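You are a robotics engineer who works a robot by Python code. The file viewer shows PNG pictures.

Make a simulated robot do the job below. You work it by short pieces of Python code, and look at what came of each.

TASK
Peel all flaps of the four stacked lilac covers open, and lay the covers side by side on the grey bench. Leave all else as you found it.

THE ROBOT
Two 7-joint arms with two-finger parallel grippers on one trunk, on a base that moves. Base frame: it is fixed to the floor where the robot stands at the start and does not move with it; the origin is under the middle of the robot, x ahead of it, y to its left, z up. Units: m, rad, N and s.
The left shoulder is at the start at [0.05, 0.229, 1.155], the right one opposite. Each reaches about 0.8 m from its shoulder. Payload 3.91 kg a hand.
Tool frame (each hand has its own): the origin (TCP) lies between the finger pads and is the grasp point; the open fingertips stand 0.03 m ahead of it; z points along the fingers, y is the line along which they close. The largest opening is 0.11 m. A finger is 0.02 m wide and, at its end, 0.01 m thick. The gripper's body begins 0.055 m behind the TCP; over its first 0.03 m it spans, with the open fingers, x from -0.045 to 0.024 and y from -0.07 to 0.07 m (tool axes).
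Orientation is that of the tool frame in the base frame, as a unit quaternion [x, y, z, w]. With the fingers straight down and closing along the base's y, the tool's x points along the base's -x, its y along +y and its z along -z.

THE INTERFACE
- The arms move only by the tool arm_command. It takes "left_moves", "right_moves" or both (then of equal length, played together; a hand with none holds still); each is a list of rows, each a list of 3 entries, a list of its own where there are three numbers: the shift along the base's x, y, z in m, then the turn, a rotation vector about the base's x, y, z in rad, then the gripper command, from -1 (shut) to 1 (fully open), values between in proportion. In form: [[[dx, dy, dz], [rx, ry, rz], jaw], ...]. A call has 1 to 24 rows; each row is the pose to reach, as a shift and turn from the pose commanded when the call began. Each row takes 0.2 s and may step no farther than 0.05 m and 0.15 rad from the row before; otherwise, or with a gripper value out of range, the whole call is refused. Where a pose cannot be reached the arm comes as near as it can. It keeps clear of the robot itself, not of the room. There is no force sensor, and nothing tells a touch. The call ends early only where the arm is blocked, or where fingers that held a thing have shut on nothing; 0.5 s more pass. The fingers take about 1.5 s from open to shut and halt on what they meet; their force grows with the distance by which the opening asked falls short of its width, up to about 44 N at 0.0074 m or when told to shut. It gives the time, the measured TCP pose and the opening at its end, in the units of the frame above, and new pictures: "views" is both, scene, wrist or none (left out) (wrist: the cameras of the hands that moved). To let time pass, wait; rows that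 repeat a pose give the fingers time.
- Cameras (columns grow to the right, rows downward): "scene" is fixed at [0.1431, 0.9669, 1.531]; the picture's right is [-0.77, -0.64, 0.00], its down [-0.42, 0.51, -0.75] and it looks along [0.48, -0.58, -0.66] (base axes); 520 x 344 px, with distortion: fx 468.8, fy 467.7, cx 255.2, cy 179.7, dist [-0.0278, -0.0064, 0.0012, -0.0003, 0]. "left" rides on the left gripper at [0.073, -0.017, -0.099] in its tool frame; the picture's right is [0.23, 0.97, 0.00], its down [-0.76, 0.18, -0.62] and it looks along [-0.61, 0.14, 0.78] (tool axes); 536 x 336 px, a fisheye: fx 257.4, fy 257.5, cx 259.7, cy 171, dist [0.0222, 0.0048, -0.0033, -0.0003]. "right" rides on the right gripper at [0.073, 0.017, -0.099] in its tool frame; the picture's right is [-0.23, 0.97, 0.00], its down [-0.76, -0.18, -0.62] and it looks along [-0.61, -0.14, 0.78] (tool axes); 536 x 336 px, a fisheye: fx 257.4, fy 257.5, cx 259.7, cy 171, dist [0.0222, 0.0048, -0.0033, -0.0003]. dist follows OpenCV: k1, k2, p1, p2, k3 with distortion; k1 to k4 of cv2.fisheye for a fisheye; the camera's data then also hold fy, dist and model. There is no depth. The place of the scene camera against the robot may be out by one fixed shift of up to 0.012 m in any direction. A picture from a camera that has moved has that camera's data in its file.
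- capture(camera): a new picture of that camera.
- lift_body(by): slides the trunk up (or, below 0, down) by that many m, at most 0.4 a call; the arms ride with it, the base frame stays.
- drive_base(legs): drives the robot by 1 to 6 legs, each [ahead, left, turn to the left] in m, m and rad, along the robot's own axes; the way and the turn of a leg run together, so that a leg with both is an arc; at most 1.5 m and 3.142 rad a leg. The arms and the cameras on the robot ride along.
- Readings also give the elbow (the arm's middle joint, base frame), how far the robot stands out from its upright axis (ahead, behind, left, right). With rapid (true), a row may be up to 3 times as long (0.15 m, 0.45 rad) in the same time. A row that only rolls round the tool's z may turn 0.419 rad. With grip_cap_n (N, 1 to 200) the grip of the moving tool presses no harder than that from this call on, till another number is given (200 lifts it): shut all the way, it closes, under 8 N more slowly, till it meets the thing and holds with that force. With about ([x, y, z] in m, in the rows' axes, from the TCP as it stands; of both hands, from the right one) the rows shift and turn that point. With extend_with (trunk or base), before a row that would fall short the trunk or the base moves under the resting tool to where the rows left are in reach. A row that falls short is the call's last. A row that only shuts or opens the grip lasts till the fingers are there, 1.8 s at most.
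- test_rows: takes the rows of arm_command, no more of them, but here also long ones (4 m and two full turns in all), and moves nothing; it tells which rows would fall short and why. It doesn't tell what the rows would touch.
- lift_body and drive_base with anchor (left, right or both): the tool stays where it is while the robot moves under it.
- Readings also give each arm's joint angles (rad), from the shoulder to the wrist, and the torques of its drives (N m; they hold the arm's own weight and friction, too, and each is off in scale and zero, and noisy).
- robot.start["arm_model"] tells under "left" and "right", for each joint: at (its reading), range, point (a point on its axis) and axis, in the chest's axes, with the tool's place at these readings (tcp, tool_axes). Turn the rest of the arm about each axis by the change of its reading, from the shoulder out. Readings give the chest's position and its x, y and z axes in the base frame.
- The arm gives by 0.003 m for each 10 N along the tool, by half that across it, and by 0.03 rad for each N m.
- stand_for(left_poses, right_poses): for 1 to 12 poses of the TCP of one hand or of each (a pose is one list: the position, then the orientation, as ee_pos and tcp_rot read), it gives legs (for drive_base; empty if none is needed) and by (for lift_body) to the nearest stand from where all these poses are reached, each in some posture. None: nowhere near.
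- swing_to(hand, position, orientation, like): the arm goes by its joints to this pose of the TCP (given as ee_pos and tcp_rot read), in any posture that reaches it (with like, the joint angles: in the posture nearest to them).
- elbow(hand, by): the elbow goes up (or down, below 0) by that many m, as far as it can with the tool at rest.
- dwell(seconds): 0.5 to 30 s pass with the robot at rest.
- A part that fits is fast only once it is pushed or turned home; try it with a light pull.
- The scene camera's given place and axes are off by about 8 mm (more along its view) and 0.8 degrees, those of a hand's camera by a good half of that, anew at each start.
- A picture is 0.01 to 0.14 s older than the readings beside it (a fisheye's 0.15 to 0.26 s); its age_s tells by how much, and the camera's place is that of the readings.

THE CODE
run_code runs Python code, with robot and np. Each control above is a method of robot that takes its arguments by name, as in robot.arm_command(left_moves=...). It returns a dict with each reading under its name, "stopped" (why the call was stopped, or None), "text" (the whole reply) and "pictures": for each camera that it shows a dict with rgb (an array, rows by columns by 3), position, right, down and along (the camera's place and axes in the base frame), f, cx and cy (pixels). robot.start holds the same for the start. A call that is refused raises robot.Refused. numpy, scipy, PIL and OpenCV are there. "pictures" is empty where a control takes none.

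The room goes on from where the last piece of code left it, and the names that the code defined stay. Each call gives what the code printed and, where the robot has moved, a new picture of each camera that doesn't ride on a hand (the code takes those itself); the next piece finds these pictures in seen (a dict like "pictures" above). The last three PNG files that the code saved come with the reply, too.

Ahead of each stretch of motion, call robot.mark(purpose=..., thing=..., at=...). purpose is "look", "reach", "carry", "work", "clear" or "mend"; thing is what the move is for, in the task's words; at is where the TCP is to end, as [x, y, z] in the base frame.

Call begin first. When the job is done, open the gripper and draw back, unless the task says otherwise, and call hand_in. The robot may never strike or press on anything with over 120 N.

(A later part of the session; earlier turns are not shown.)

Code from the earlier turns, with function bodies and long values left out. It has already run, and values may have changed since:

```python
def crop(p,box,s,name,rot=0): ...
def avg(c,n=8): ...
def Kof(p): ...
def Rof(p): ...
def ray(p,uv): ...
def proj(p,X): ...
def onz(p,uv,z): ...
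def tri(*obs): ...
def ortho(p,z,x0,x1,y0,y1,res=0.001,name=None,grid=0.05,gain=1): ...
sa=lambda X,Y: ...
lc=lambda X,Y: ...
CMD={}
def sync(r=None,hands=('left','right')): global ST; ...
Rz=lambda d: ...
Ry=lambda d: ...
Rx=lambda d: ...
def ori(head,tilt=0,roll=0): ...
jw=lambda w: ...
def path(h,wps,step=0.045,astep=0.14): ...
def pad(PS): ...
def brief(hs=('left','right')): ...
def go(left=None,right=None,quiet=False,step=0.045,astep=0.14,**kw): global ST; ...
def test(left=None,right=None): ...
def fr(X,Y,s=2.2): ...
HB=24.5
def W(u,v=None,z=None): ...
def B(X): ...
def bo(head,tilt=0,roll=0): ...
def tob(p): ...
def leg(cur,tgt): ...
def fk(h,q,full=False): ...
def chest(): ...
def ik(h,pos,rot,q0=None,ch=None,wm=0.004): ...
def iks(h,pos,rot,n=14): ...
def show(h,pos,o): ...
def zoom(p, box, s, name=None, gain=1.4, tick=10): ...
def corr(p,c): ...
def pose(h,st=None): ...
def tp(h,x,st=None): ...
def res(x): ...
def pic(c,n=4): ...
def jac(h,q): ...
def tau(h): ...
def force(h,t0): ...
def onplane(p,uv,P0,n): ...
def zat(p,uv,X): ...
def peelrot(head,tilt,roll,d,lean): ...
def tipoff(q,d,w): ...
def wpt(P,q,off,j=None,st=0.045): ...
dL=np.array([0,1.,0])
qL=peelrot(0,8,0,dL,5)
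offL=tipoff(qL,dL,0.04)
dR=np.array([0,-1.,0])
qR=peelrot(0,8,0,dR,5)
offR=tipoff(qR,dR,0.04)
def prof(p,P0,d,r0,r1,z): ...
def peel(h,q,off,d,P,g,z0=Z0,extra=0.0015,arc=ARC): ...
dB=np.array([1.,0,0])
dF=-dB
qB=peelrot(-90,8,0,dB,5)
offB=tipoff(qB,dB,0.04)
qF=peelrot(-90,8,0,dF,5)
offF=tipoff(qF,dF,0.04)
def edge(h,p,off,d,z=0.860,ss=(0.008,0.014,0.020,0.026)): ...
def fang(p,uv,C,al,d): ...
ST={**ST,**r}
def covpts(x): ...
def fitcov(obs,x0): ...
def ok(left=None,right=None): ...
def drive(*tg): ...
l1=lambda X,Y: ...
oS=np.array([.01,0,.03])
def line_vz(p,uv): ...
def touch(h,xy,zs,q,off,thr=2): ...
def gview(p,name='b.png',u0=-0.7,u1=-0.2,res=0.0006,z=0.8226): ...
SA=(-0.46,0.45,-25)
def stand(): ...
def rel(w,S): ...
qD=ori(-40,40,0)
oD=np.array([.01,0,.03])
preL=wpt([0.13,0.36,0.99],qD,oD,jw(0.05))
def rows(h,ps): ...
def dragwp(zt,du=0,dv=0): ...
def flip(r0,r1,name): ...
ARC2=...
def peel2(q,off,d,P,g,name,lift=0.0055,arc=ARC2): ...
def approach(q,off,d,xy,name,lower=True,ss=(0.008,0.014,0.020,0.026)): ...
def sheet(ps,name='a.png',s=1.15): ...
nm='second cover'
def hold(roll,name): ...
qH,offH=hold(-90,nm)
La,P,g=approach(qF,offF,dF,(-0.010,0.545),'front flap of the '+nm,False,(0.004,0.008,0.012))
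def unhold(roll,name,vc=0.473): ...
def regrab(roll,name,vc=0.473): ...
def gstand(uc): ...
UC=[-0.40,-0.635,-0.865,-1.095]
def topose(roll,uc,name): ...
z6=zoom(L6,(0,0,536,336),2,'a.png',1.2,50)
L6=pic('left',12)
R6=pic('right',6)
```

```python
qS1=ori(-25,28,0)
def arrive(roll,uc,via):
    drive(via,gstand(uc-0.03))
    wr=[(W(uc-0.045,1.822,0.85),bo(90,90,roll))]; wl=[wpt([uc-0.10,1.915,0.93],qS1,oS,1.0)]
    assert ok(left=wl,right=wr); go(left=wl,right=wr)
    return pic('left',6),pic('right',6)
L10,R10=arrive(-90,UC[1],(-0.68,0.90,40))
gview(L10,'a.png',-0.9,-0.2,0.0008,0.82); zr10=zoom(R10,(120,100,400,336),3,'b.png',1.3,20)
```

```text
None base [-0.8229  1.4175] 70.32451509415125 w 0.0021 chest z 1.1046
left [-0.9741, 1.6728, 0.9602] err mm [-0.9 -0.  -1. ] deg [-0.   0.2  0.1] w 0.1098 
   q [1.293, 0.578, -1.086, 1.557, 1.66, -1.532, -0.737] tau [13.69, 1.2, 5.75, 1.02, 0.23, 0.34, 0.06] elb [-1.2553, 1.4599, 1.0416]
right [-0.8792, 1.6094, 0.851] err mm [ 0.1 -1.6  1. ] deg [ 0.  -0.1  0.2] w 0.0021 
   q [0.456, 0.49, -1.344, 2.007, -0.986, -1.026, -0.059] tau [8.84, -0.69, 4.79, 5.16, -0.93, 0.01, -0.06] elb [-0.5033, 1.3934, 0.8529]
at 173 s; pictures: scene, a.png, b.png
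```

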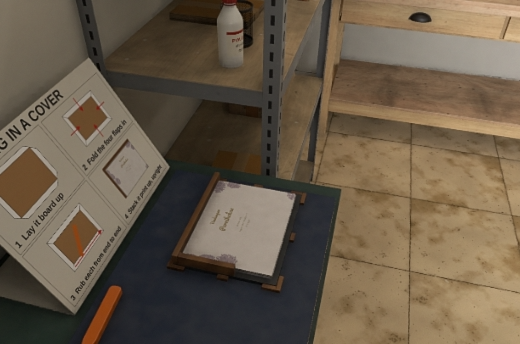

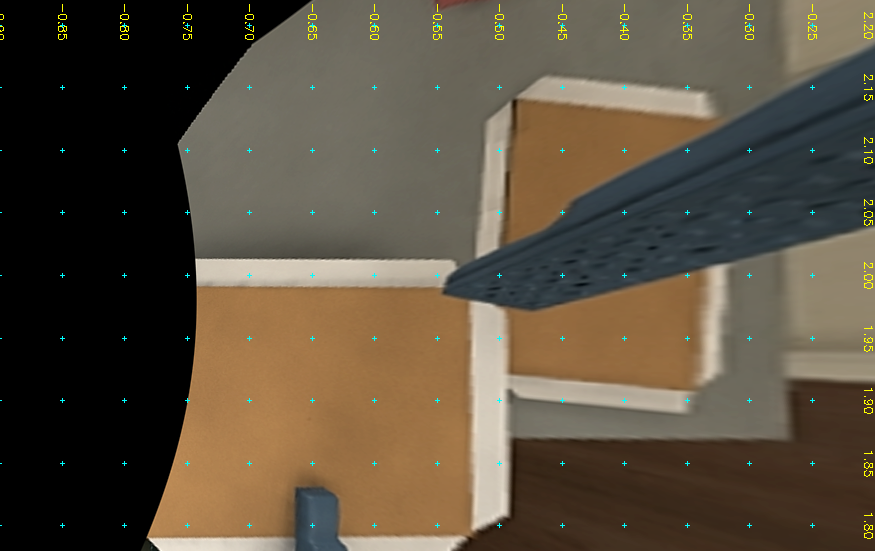

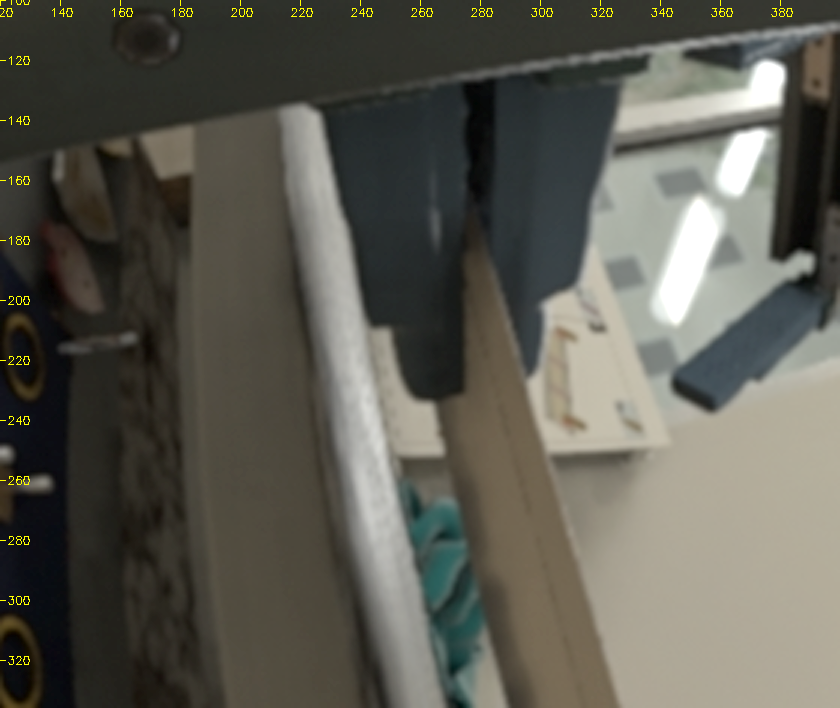

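```python
def place(roll,uc,name,u0=None):
    u0=uc-0.05 if u0 is None else u0; q=bo(90,90,roll); zc=0.813
    def fp(u,v,yaw,z=zc): 
        o=Rz(yaw).apply([0,0.015,0]); return wpt([u+o[0],v+o[1],z],ori(yaw-25,28,0),oS)
    c0=u0-0.004
    wr=[(W(u0,1.828,0.832),q),(W(u0,1.828,0.8218),q,None,0.005)]
    wl=[fp(c0,1.907,0,0.845),fp(c0,1.907,0,0.828)[:3]+(0.008,),fp(c0,1.907,0)[:3]+(0.005,)]
    w2=[fp(c0-0.003,1.955,20),fp(c0+0.005,2.02,58),fp(uc-0.008,2.036,86)]
    assert ok(left=wl+w2,right=wr)
    robot.mark(purpose='carry',thing='opened '+name,at=wr[-1][0].tolist())
    go(left=wl,right=wr,quiet=True); print(tp('left',oS),pose('right')[0])
    go(right=[(None,None,jw(0.03))],quiet=True)
    robot.mark(purpose='carry',thing='opened '+name,at=w2[-1][0].tolist())
    go(left=w2,right=[(W(u0+0.01,1.795,0.824),q,None,0.01)],quiet=True); print(tp('left',oS))
place(-90,-0.64,nm)
L10=pic('left',6); gview(L10,'a.png',-0.9,-0.2,0.0008)
```

```text
[-0.6944  1.9221  0.8231] [-0.6898  1.8284  0.82  ]
[-0.6626  2.0359  0.8232]
at 179 s; pictures: scene, a.png
```

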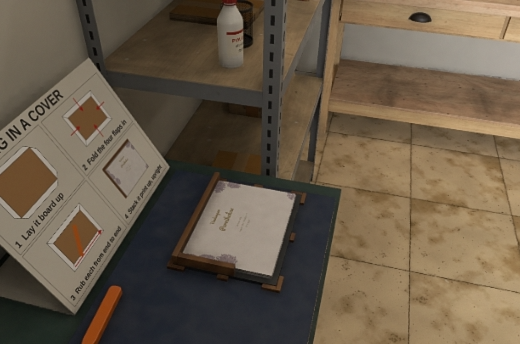

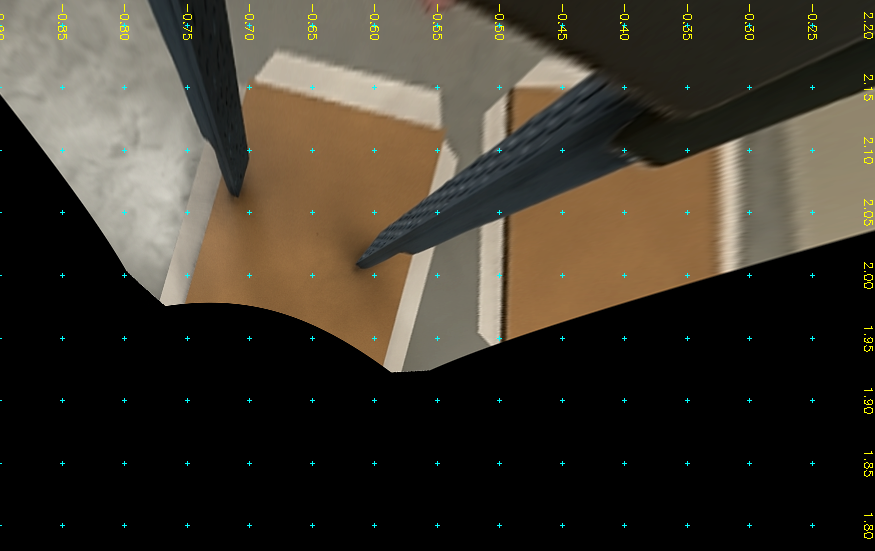

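```python
go(left=[wpt([-0.651,2.038,0.813],ori(76,28,0),oS)],quiet=True)
L10=pic('left',6); gview(L10,'a.png',-0.9,-0.2,0.0008)
def leave(roll,name):
    Pn=tp('left',oS); ql=Rz(-HB)*CMD['left'][1]
    wl=[wpt([Pn[0],Pn[1],0.835],ql,oS,None,0.012),wpt([Pn[0]-0.01,Pn[1]-0.01,0.875],ql,oS),rel(preL,SA)]
    p=B(CMD['right'][0]); wr=[(None,None)]*3+[(W(p+[0,0,0.03]),None),rel((W(-0.05,0.19,0.96),bo(0,90,roll),jw(0.03)),SA)]
    assert ok(left=wl,right=wr)
    robot.mark(purpose='clear',thing='opened '+name,at=wl[-1][0].tolist()); go(left=wl,right=wr,quiet=True)
```

```text
at 180 s; pictures: scene, a.png
```

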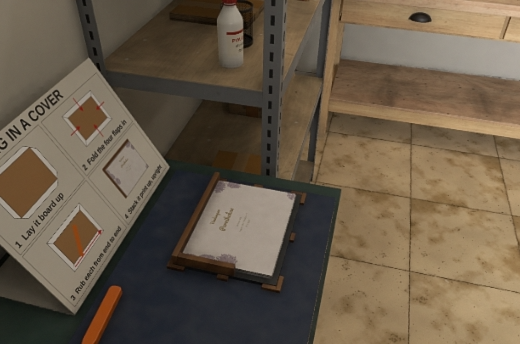

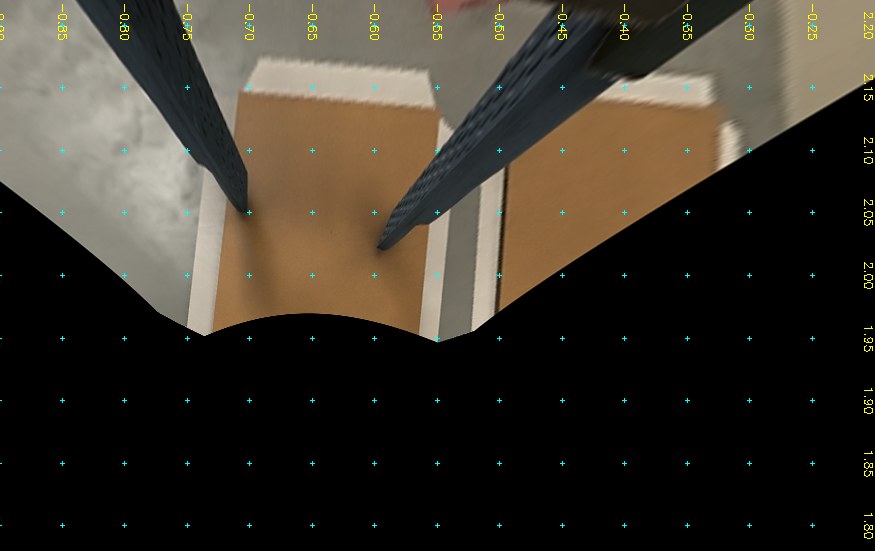

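```python
leave(-90,nm)
L10=pic('left',6); zoom(L10,(0,0,536,336),1.8,'b.png',1.2,50)
robot.mark(purpose='reach',thing='third lilac cover',at=wpt([0.221,0.2,0.873],qD,oD)[0].tolist())
drive((-0.68,0.90,40),SA)
L3=pic('left',6); ortho(L3,0.8728,0.0,0.35,0.0,0.45,0.0006,'a.png',0.05)
```

```text
None base [-0.4523  0.4501] -23.869746425356094 w 0.0298 chest z 1.105
at 191 s; pictures: scene, b.png, a.png
```

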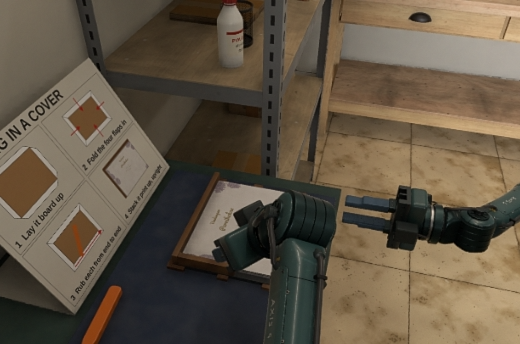

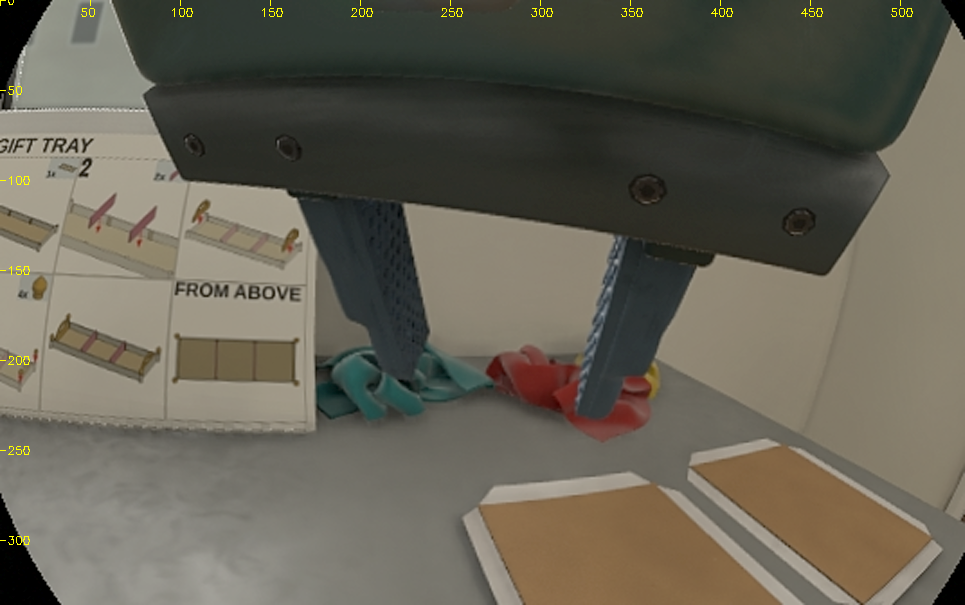

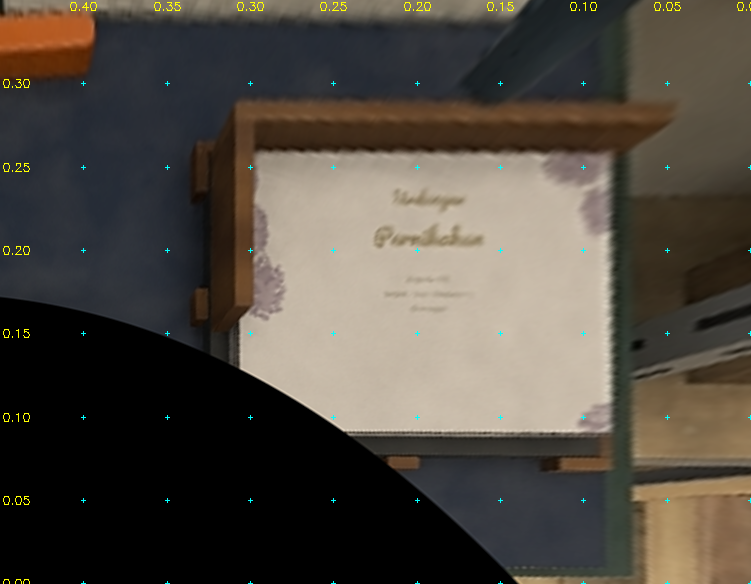

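```python
nm='third cover'
a,b=dragwp(0.8728,0.001,0.003)
wr=[(W(-0.04,0.19,0.90),bo(0,90,-90)),(W(-0.031,0.19,0.8715),None)]
assert ok(left=a+b,right=wr)
go(left=a,right=wr,quiet=True); print(tp('left',oD))
robot.mark(purpose='work',thing='third lilac cover',at=b[-1][0].tolist())
go(left=b); print(tp('left',oD)); brief(['right'])
sheet([pic('left'),pic('right')])
for r1 in (-270,90):
    rr=lambda f:bo(0,90,-90+(r1+90)*f)
    print(r1,ok(right=[(W(-0.03,0.19,0.91),None),(W(-0.02,0.19,0.98),rr(.15)),(W(-0.01,0.23,1.005),rr(.5)),(W(-0.02,0.36,0.96),rr(.93)),(W(-0.03,0.44,0.91),rr(1)),(W(-0.037,0.475,0.8565),None),(W(-0.09,0.47,0.858),None)]))
```

```text
[0.2221 0.2025 0.8725]
left [0.4904, 0.4619, 0.9014] err mm [-0.1 -0.2  2.2] deg [ 0.  -0.5  0.1] w 0.0504 
   q [1.183, 0.274, -1.227, 1.508, 0.642, -1.297, 0.876] tau [11.38, -0.37, 4.31, 1.61, 0.33, 0.04, 0.01] elb [0.2238, 0.7513, 0.9956]
[0.0991 0.2008 0.8721]
right [0.3873, 0.3944, 0.872] err mm [-0.7 -0.6  0.5] deg [-0.3  0.2  0.1] w 0.0298 
   q [0.536, 0.689, -1.194, 1.993, -0.846, -0.738, 0.024] tau [9.29, 0.72, 5.07, 4.26, -0.68, -0.16, 0.02] elb [0.0857, 0.0481, 0.8916]
right hand would fall short: row 4, 5, 6, 7, 8, 9 (row 4: the arm would meet the other arm; short by 0.017 m and 0.384 rad; another posture of the arm reaches the last pose; with extend_with the robot looks for a place from which the rows are in reach)
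-270 False
right hand would fall short: row 4, 5, 6, 7, 8, 9 (row 4: the arm would meet the other arm; short by 0.014 m and 0.332 rad; another posture of the arm reaches the last pose; with extend_with the robot looks for a place from which the rows are in reach)
90 False
at 195 s; pictures: scene, a.png
```

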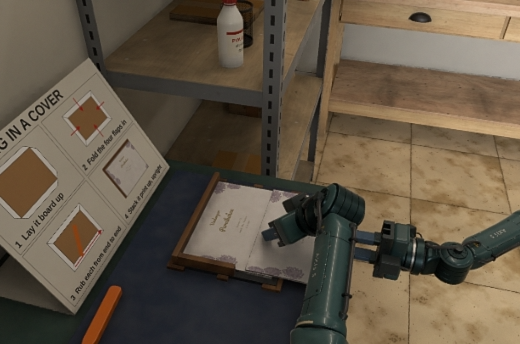

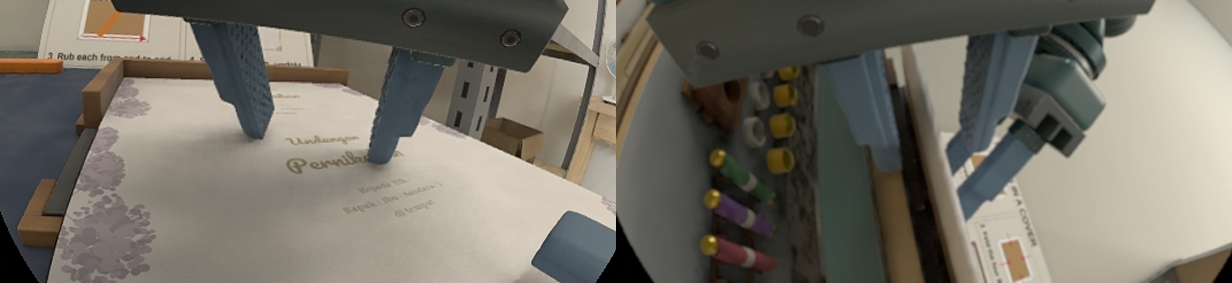

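```python
for r1 in (-270,90):
    rr=lambda f:bo(0,90,-90+(r1+90)*f)
    print(r1,ok(left=[wpt([0.09,0.34,0.96],qD,oD),(W(0.075,0.55,1.02),bo(-10,15,0))],right=[(W(-0.03,0.19,0.91),None),(W(-0.02,0.19,0.98),rr(.15)),(W(-0.01,0.23,1.005),rr(.5)),(W(-0.02,0.36,0.96),rr(.93)),(W(-0.03,0.44,0.91),rr(1)),(W(-0.037,0.475,0.8565),None),(W(-0.10,0.47,0.858),None)]))
```

```text
-270 True
90 True
at 195 s; pictures: scene
```

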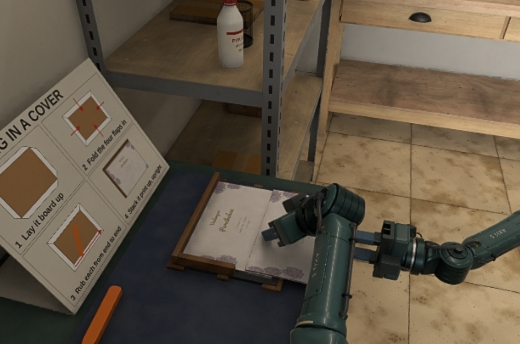

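```python
flip(-90,90,'third lilac cover')
L3=pic('left',6); ortho(L3,0.8575,-0.06,0.18,0.30,0.66,0.0005,'c.png',0.02)
```

```text
w 0.0024
left [0.3194, 0.7789, 0.952] err mm [-0.2  0.5 -0.7] deg [ 0.   0.2 -0. ] w 0.0403 
   q [1.243, 1.096, -1.058, 1.984, 1.358, -1.871, 1.208] tau [10.02, 2.59, 5.61, -0.08, -0.09, 0.07, -0.01] elb [0.0939, 0.9527, 1.0644]
right [0.2625, 0.6532, 0.8573] err mm [-1.9  1.3  0.8] deg [-0.2 -0.3  0.1] w 0.0023 
   q [0.4, -0.091, -1.454, 1.623, -1.091, -1.107, 2.941] tau [6.93, -8.43, 3.3, 5.38, -1.01, 0.19, 0.07] elb [0.069, 0.2775, 0.8223]
at 205 s; pictures: scene, c.png
```

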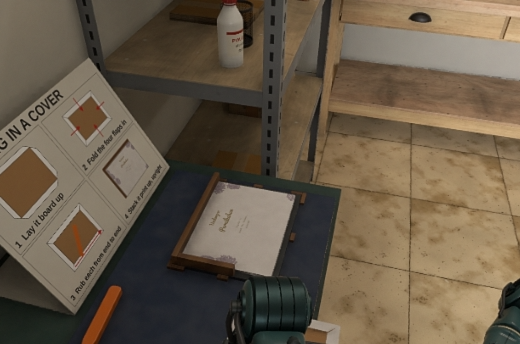

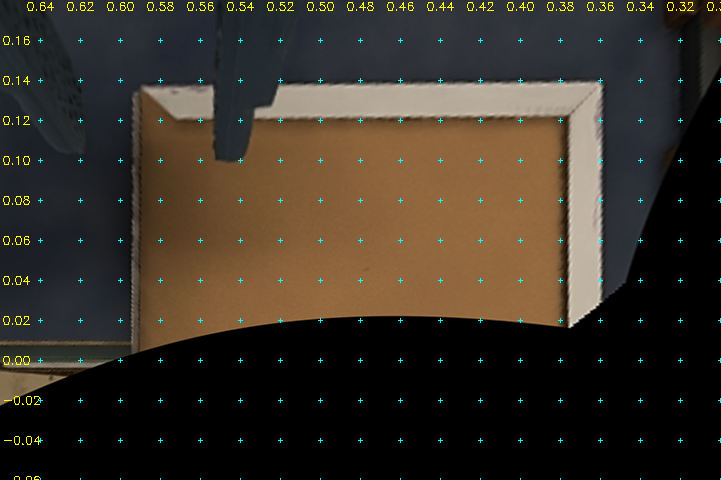

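```python
La,P,g=approach(qL,offL,dL,(0.035,0.571),'left flap of the '+nm)
zl=zoom(La,(0,0,536,336),2,'a.png',1.2,50)
```

```text
gap mm [17.2 17.4 17.4 17.4] P [0.0343 0.5715 0.8603]
at 207 s; pictures: scene, a.png
```

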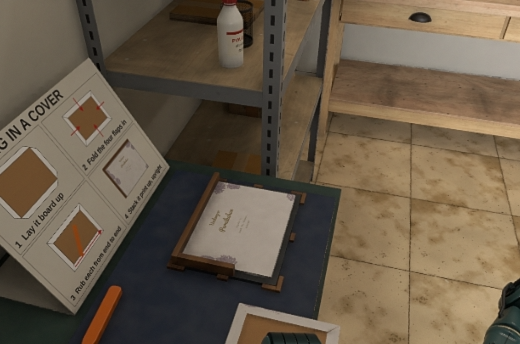

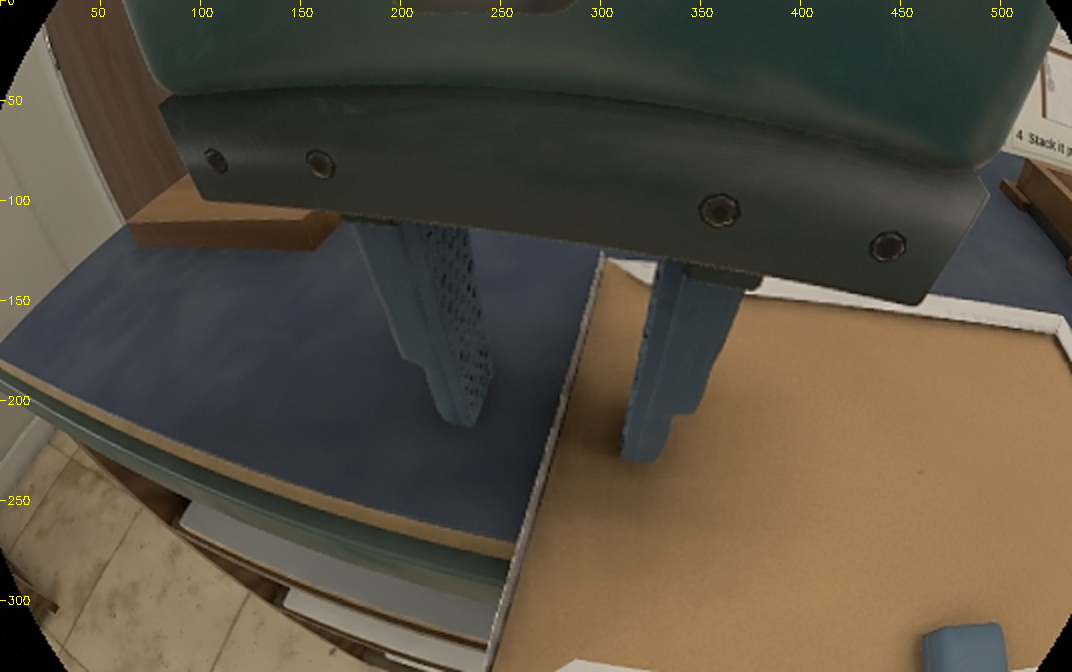

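```python
ARCU=[(0.008,0.008),(0.019,0.012)]+ARC2[-3:]
peel2(qL,offL,dL,P,g-0.018,'left flap of the '+nm,0.007,ARCU); L0_=pic('left')
La,P,g=approach(qR,offR,dR,(0.035,0.391),'right flap of the '+nm); sheet([L0_,La]); assert 0.003<g<0.018
peel2(qR,offR,dR,P,g,'right flap of the '+nm,0.0065); Lb=pic('left')
Lc,P,g=approach(qB,offB,dB,(0.105,0.49),'back flap of the '+nm); sheet([L0_,La,Lb,Lc]); assert 0.003<g<0.018
peel2(qB,offB,dB,P,g,'back flap of the '+nm,0.0065); Ld=pic('left')
sheet([L0_,La,Lb,Lc,Ld])
```

```text
end [0.0348 0.606  0.8588] [-0.0382  0.477   0.8626]
gap mm [10.6 10.4 10.4 10.2] P [0.0345 0.3921 0.861 ]
end [0.0347 0.3457 0.8588] [-0.038   0.4753  0.8618]
gap mm [11.4 11.4 11.4 11.4] P [0.1047 0.4901 0.8599]
end [0.1519 0.491  0.8599] [-0.0367  0.4754  0.8638]
at 218 s; pictures: scene, a.png
```

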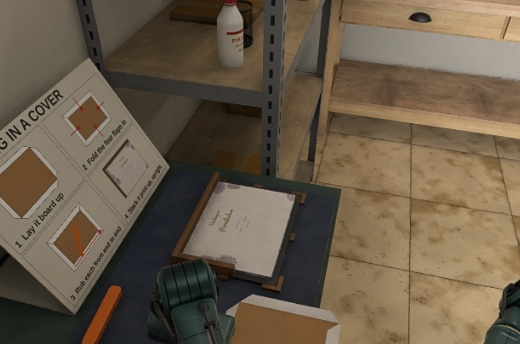

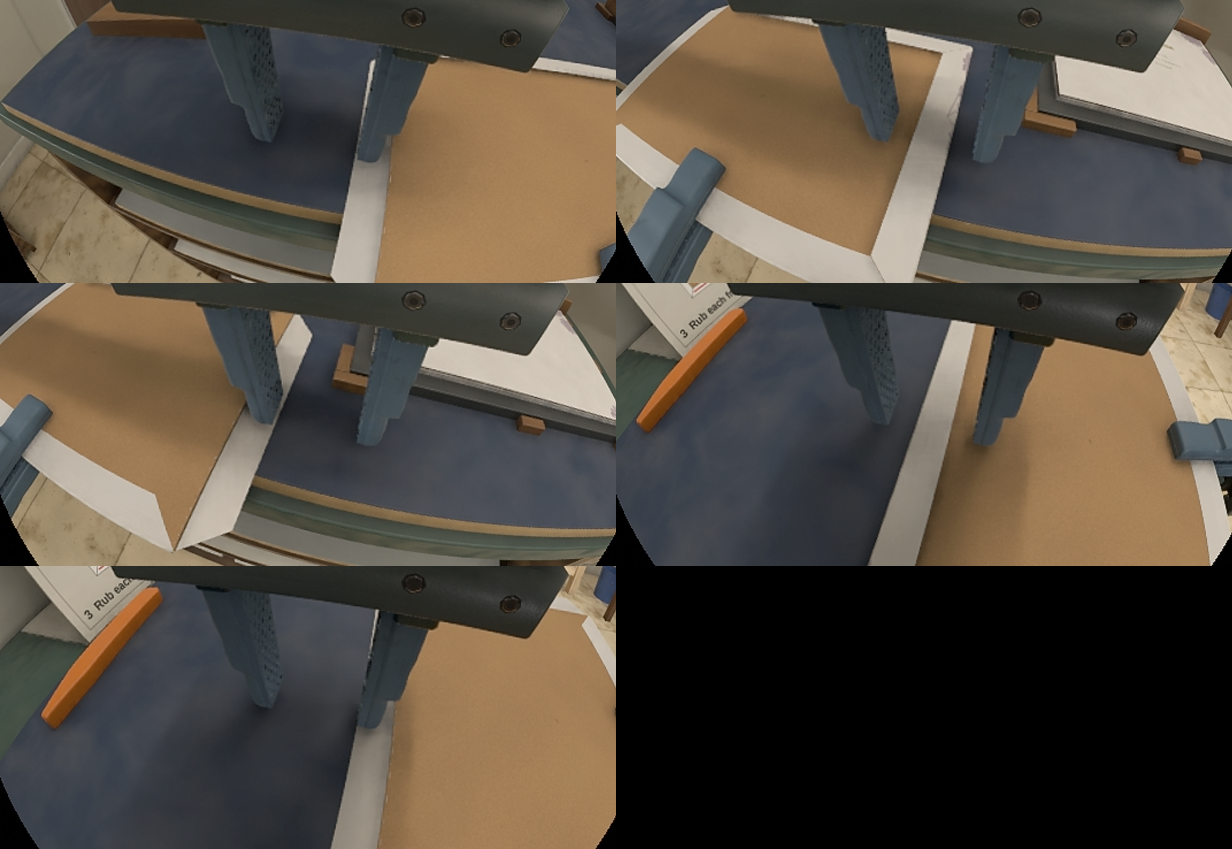

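```python
def hold(roll,name):
    s=1 if roll==-90 else -1
    qH=ori(20,40,roll); offH=np.array([0,s*0.023,0.029])
    p=B(CMD['right'][0]); pl=CMD['left'][0]; vh=0.40 if s>0 else 0.392
    w0=[(W(-0.045,p[1],0.8565),None,None,0.005)]
    w1=[(None,None,jw(0.03)),(W(-0.09,p[1]-0.005,0.858),None),(W(-0.085,0.44,0.91),bo(4,78,roll)),wpt([0.04,vh,0.878],qH,offH),wpt([0.04,vh,0.862],qH,offH,None,0.008),wpt([0.04,vh,0.852],qH,offH,None,0.005)]
    wl=[(pl+[0,0,0.02],None,None,0.01),wpt([0.13,0.55,0.89],qB,offB)]
    assert ok(left=wl,right=w0+w1)
    robot.mark(purpose='reach',thing='board of the '+name+', to hold it down',at=w1[-1][0].tolist())
    go(left=wl,right=[(None,None)]+w0+w1,quiet=True); print(tp('right',offH))
    return qH,offH
qH,offH=hold(90,nm); Ra=pic('right')
La,P,g=approach(qF,offF,dF,(-0.012,0.548),'front flap of the '+nm,False,(0.004,0.007,0.010))
sheet([Ra,La])
```

```text
[0.0399 0.3937 0.858 ]
gap mm [21.   2.8 -1.2] P [-0.0129  0.5493  0.8603]
at 226 s; pictures: scene, a.png
```

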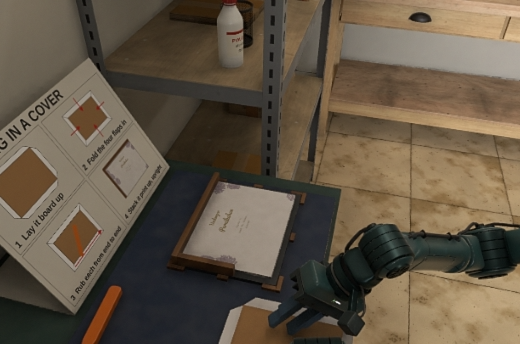

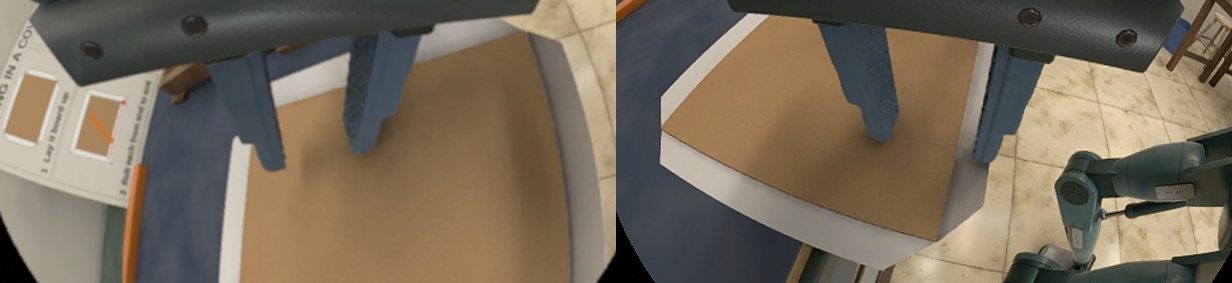

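```python
unhold(90,nm,0.475)
L6=pic('left',8); z6=zoom(L6,(150,95,450,335),3.5,'a.png',1.2,20); ortho(L6,0.8573,-0.08,0.18,0.30,0.66,0.0005,'c.png',0.02)
```

```text
right hand would fall short: row 4 (row 4: the arm would meet the robot's body; short by 0.055 m and 0.192 rad; the last pose is in reach with the trunk moved by -0.05 m; with extend_with the robot looks for a place from which the rows are in reach)
Traceback (most recent call last):
  File "code77", line 1, in <module>
    unhold(90,nm,0.475)
    ~~~~~~^^^^^^^^^^^^^
  File "code64", line 5, in unhold
    assert ok(left=wL,right=wR+[(W(-0.04,vc,0.856),None)])
           ~~^^^^^^^^^^^^^^^^^^^^^^^^^^^^^^^^^^^^^^^^^^^^^
AssertionError
at 226 s; pictures: scene
```

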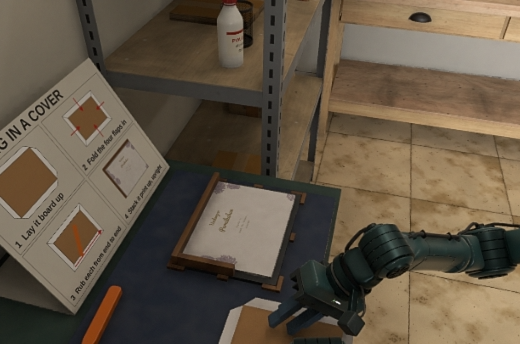

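```python
wR=[wpt([0.036,0.392,0.882],qH,offH),(W(-0.095,0.44,0.91),bo(8,70,90),jw(0.04)),(W(-0.098,0.465,0.863),bo(5,76,90))]
wL=[(CMD['left'][0]+[0,0,0.025],None),(W(0.045,0.62,0.97),bo(-90,15,0))]
assert ok(left=wL,right=wR+[(W(-0.04,0.473,0.8565),bo(0,90,90))])
robot.mark(purpose='reach',thing='opened '+nm,at=W(-0.04,0.473,0.856).tolist())
go(left=wL,right=[(None,None)]+wR)
L6=pic('left',8); z6=zoom(L6,(150,95,450,335),4,'a.png',1.2,20)
```

```text
left [0.2775, 0.8179, 0.9688] err mm [-1.3  0.1 -1.2] deg [ 0.3 -0.1  0.2] w 0.0405 
   q [1.178, 1.456, -0.988, 2.0, 1.758, -1.552, -0.604] tau [6.73, 3.34, 5.57, -0.59, 0.08, 0.22, 0.01] elb [-0.0073, 0.9912, 1.0945]
right [0.2124, 0.6177, 0.864] err mm [-0.6  0.2  1. ] deg [ 0.2  0.3 -0. ] w 0.0395 
   q [0.347, 0.019, -1.457, 1.963, -0.764, -1.243, 2.625] tau [6.23, -6.75, 2.91, 5.05, -0.7, 0.45, 0.05] elb [0.0559, 0.2431, 0.8128]
at 229 s; pictures: scene, a.png
```

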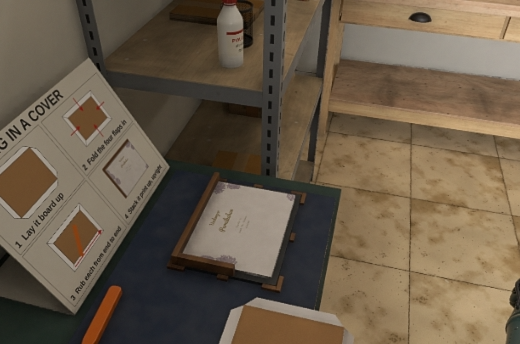

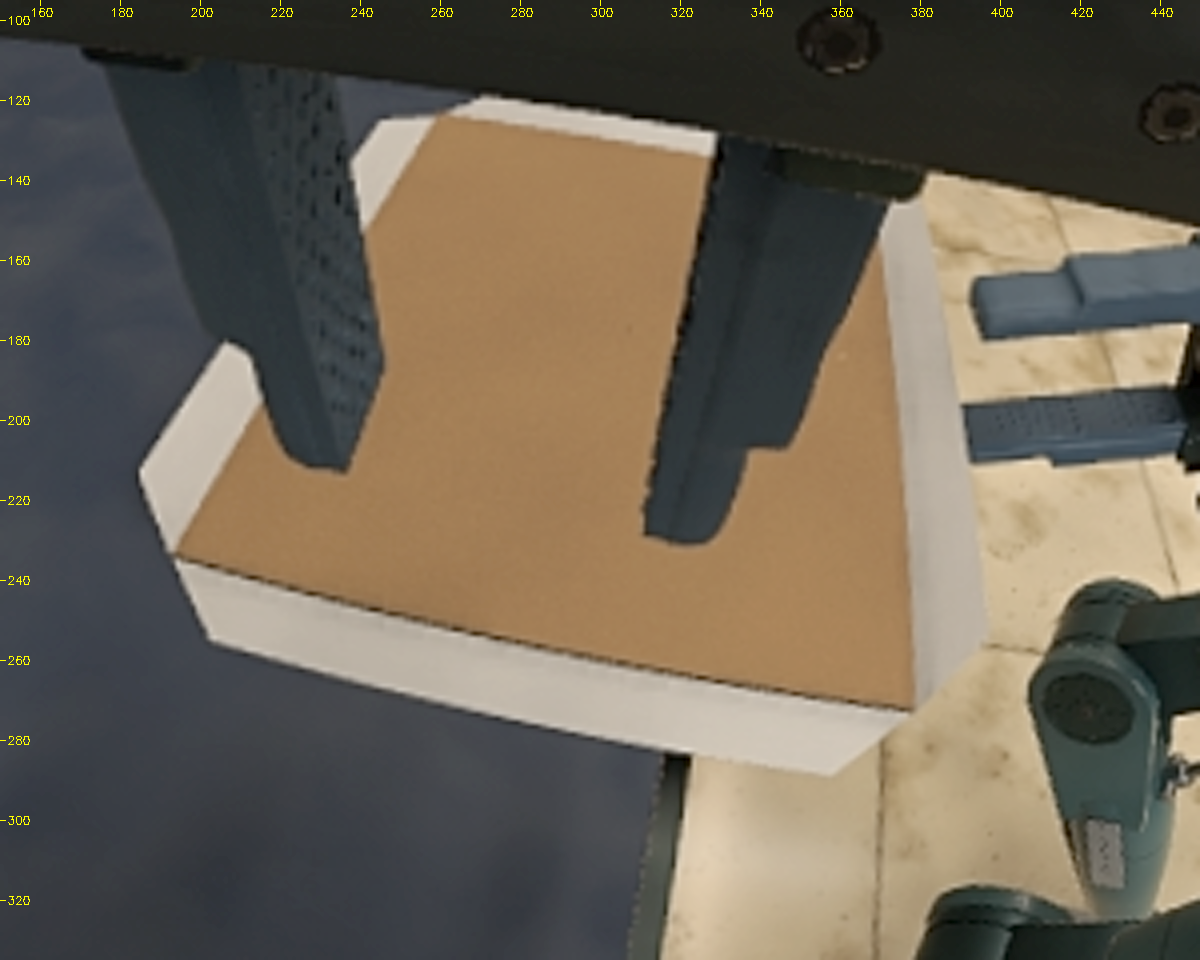

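```python
regrab(90,nm,0.475)
topose(90,-0.87,nm)
L10,R10=arrive(90,-0.87,(-0.80,0.90,40))
gview(L10,'a.png',-1.1,-0.4,0.0008,0.82)
```

```text
w 0.0019
left [0.3883, 0.5715, 1.0581] err mm [-0.2 -1.1 -3.1] deg [ 0.1 -0.3  0.3] w 0.1099 
   q [1.482, 0.665, -1.047, 1.646, 1.726, -1.592, -0.389] tau [12.53, 1.03, 5.82, -0.04, 0.12, 0.37, 0.05] elb [0.1948, 0.8636, 1.0916]
right [0.3175, 0.4726, 0.9503] err mm [-1.3  1.2  0.3] deg [ 0.  -0.1  0.2] w 0.0019 
   q [0.464, 0.389, -1.173, 2.231, -0.721, -1.103, 2.681] tau [7.88, -2.82, 3.9, 4.69, -1.03, 0.33, 0.02] elb [0.0884, 0.1276, 0.8446]
None base [-1.0573  1.4209] 71.01206444830824 w 0.0019 chest z 1.1035
left [-1.1873, 1.5724, 0.9616] err mm [-0.2 -3.   0.4] deg [ 0.1 -0.   0.2] w 0.1099 
   q [1.311, 0.611, -1.117, 1.592, 1.686, -1.506, -0.726] tau [13.63, 1.22, 5.99, 0.96, 0.25, 0.31, 0.07] elb [-1.4715, 1.3635, 1.0458]
right [-1.0929, 1.5137, 0.8515] err mm [0.3 0.2 1.5] deg [ 0.2 -0.  -0.1] w 0.0019 
   q [0.08, 0.321, -0.942, 2.005, -1.059, -0.702, 2.812] tau [7.08, -2.02, 2.62, 6.21, -0.62, 0.28, 0.05] elb [-0.7505, 1.2029, 0.8065]
at 245 s; pictures: scene, a.png
```

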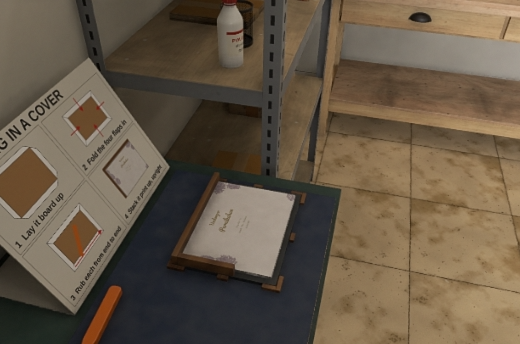

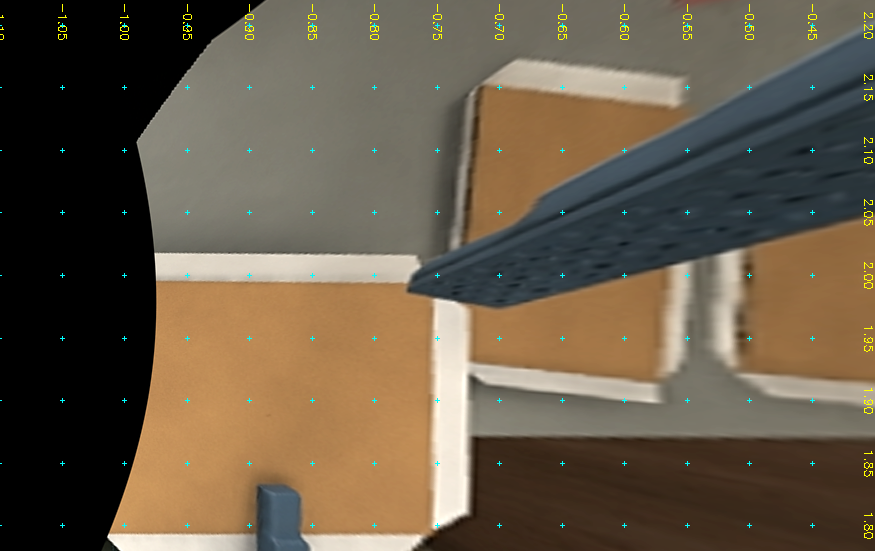

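```python
def place(roll,uc,name,u0=None):
    u0=uc-0.05 if u0 is None else u0; q=bo(90,90,roll); zc=0.813
    def fp(u,v,yaw,z=zc): 
        o=Rz(yaw).apply([0,0.015,0]); return wpt([u+o[0],v+o[1],z],ori(yaw-25,28,0),oS)
    c0=u0-0.004
    wr=[(W(u0,1.828,0.832),q),(W(u0,1.828,0.8222),q,None,0.005)]
    wl=[fp(c0,1.907,0,0.845),fp(c0,1.907,0,0.828)[:3]+(0.008,),fp(c0,1.907,0)[:3]+(0.005,)]
    w2=[fp(c0-0.003,1.955,23),fp(c0+0.005,2.024,66),fp(uc+0.003,2.041,100)]
    assert ok(left=wl+w2,right=wr)
    robot.mark(purpose='carry',thing='opened '+name,at=wr[-1][0].tolist())
    go(left=wl,right=wr,quiet=True); print(tp('left',oS),pose('right')[0])
    go(right=[(None,None,jw(0.03))],quiet=True)
    robot.mark(purpose='carry',thing='opened '+name,at=w2[-1][0].tolist())
    go(left=w2,right=[(W(u0+0.015,1.80,0.824),q,None,0.01)],quiet=True); print(tp('left',oS))
place(90,-0.87,nm)
L10=pic('left',6); gview(L10,'a.png',-1.1,-0.4,0.0008)
```

```text
[-0.9245  1.9195  0.8227] [-0.9193  1.8267  0.822 ]
[-0.8818  2.0364  0.8214]
at 252 s; pictures: scene, a.png
```

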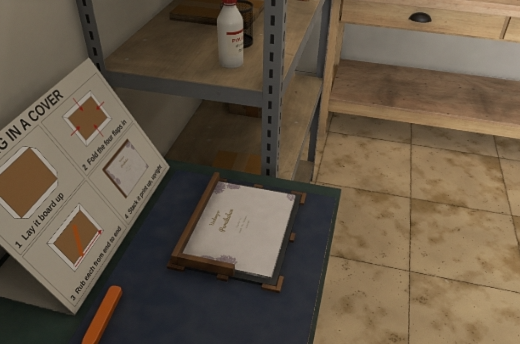

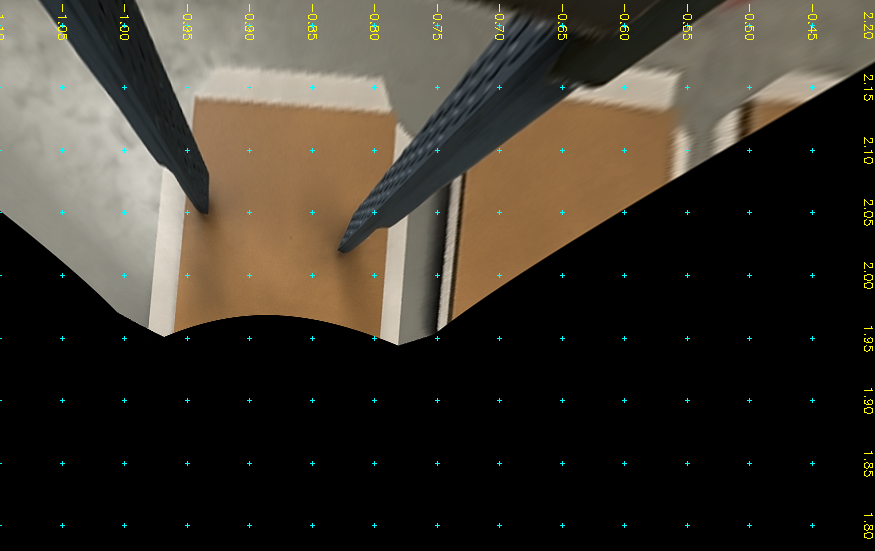

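```python
leave(90,nm)
L10=pic('left',6); zoom(L10,(0,0,536,336),1.8,'b.png',1.2,50)
robot.mark(purpose='reach',thing='fourth lilac cover',at=wpt([0.221,0.2,0.87],qD,oD)[0].tolist())
drive((-0.80,0.90,40),(-0.467,0.445,-25))
L3=pic('left',6); ortho(L3,0.8698,0.0,0.35,0.0,0.45,0.0006,'a.png',0.05)
```

```text
None base [-0.4729  0.4485] -24.557295779513083 w 0.0295 chest z 1.1047
at 264 s; pictures: scene, b.png, a.png
```

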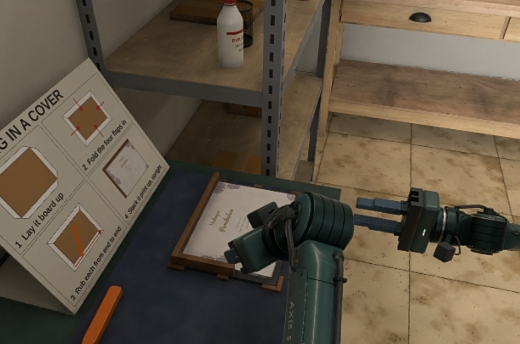

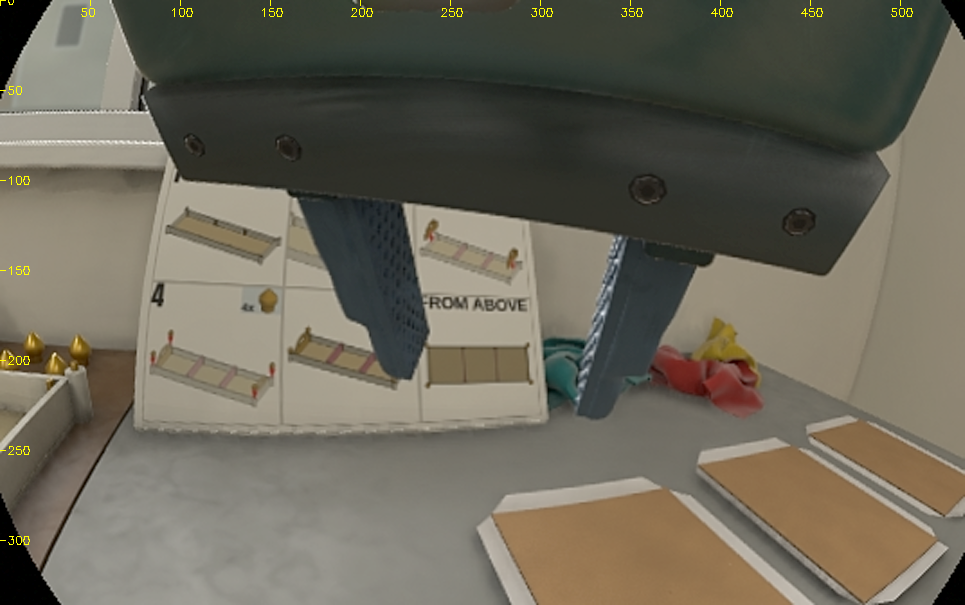

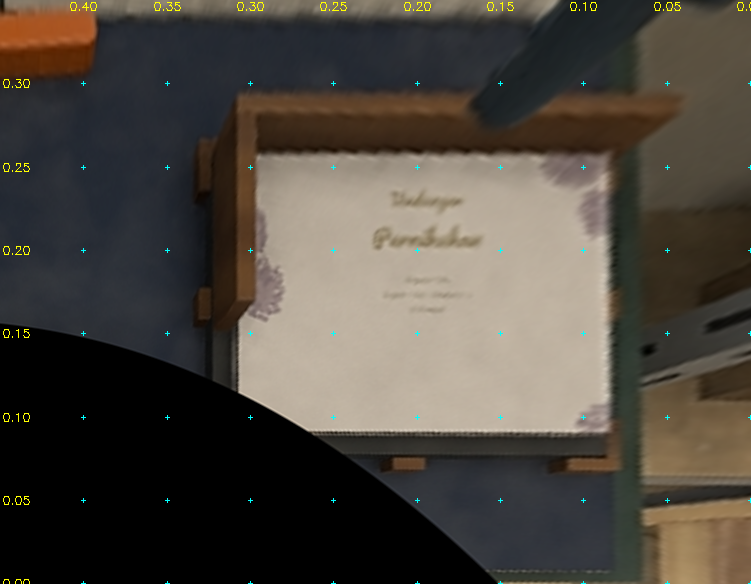

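```python
nm='fourth cover'
a,b=dragwp(0.8694,0.0,0.003)
wr=[(W(-0.04,0.192,0.90),bo(0,90,90)),(W(-0.032,0.192,0.8685),None)]
assert ok(left=a+b,right=wr)
go(left=a,right=wr,quiet=True); print(tp('left',oD))
robot.mark(purpose='work',thing='fourth lilac cover',at=b[-1][0].tolist())
go(left=b,quiet=True); print(tp('left',oD))
sheet([pic('left'),pic('right')])
```

```text
[0.2218 0.2027 0.87  ]
[0.0989 0.2012 0.8699]
at 269 s; pictures: scene, a.png
```

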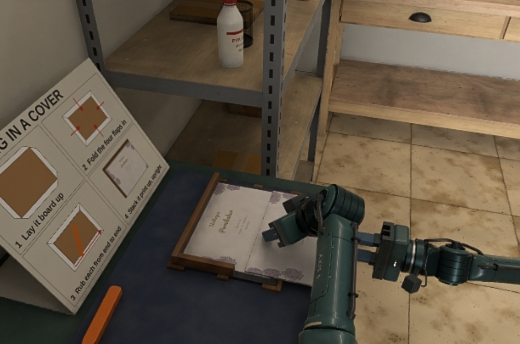

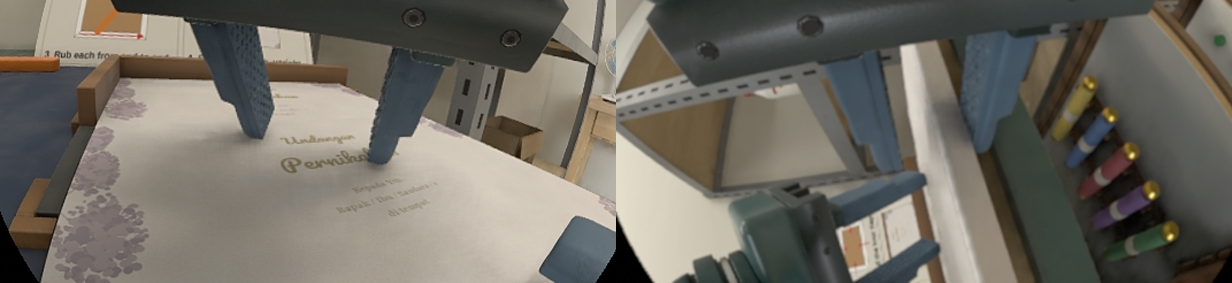

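```python
R3=pic('right',10); zr=zoom(R3,(200,100,400,336),4,'a.png',1.2,20)
L3=pic('left',10); zoom(L3,(0,130,200,336),4.5,'b.png',1.2,20)
S3=pic('scene',10); zoom(S3,(160,160,400,310),4.5,'c.png',1.3,20)
```

```text
at 269 s; pictures: a.png, b.png, c.png
```

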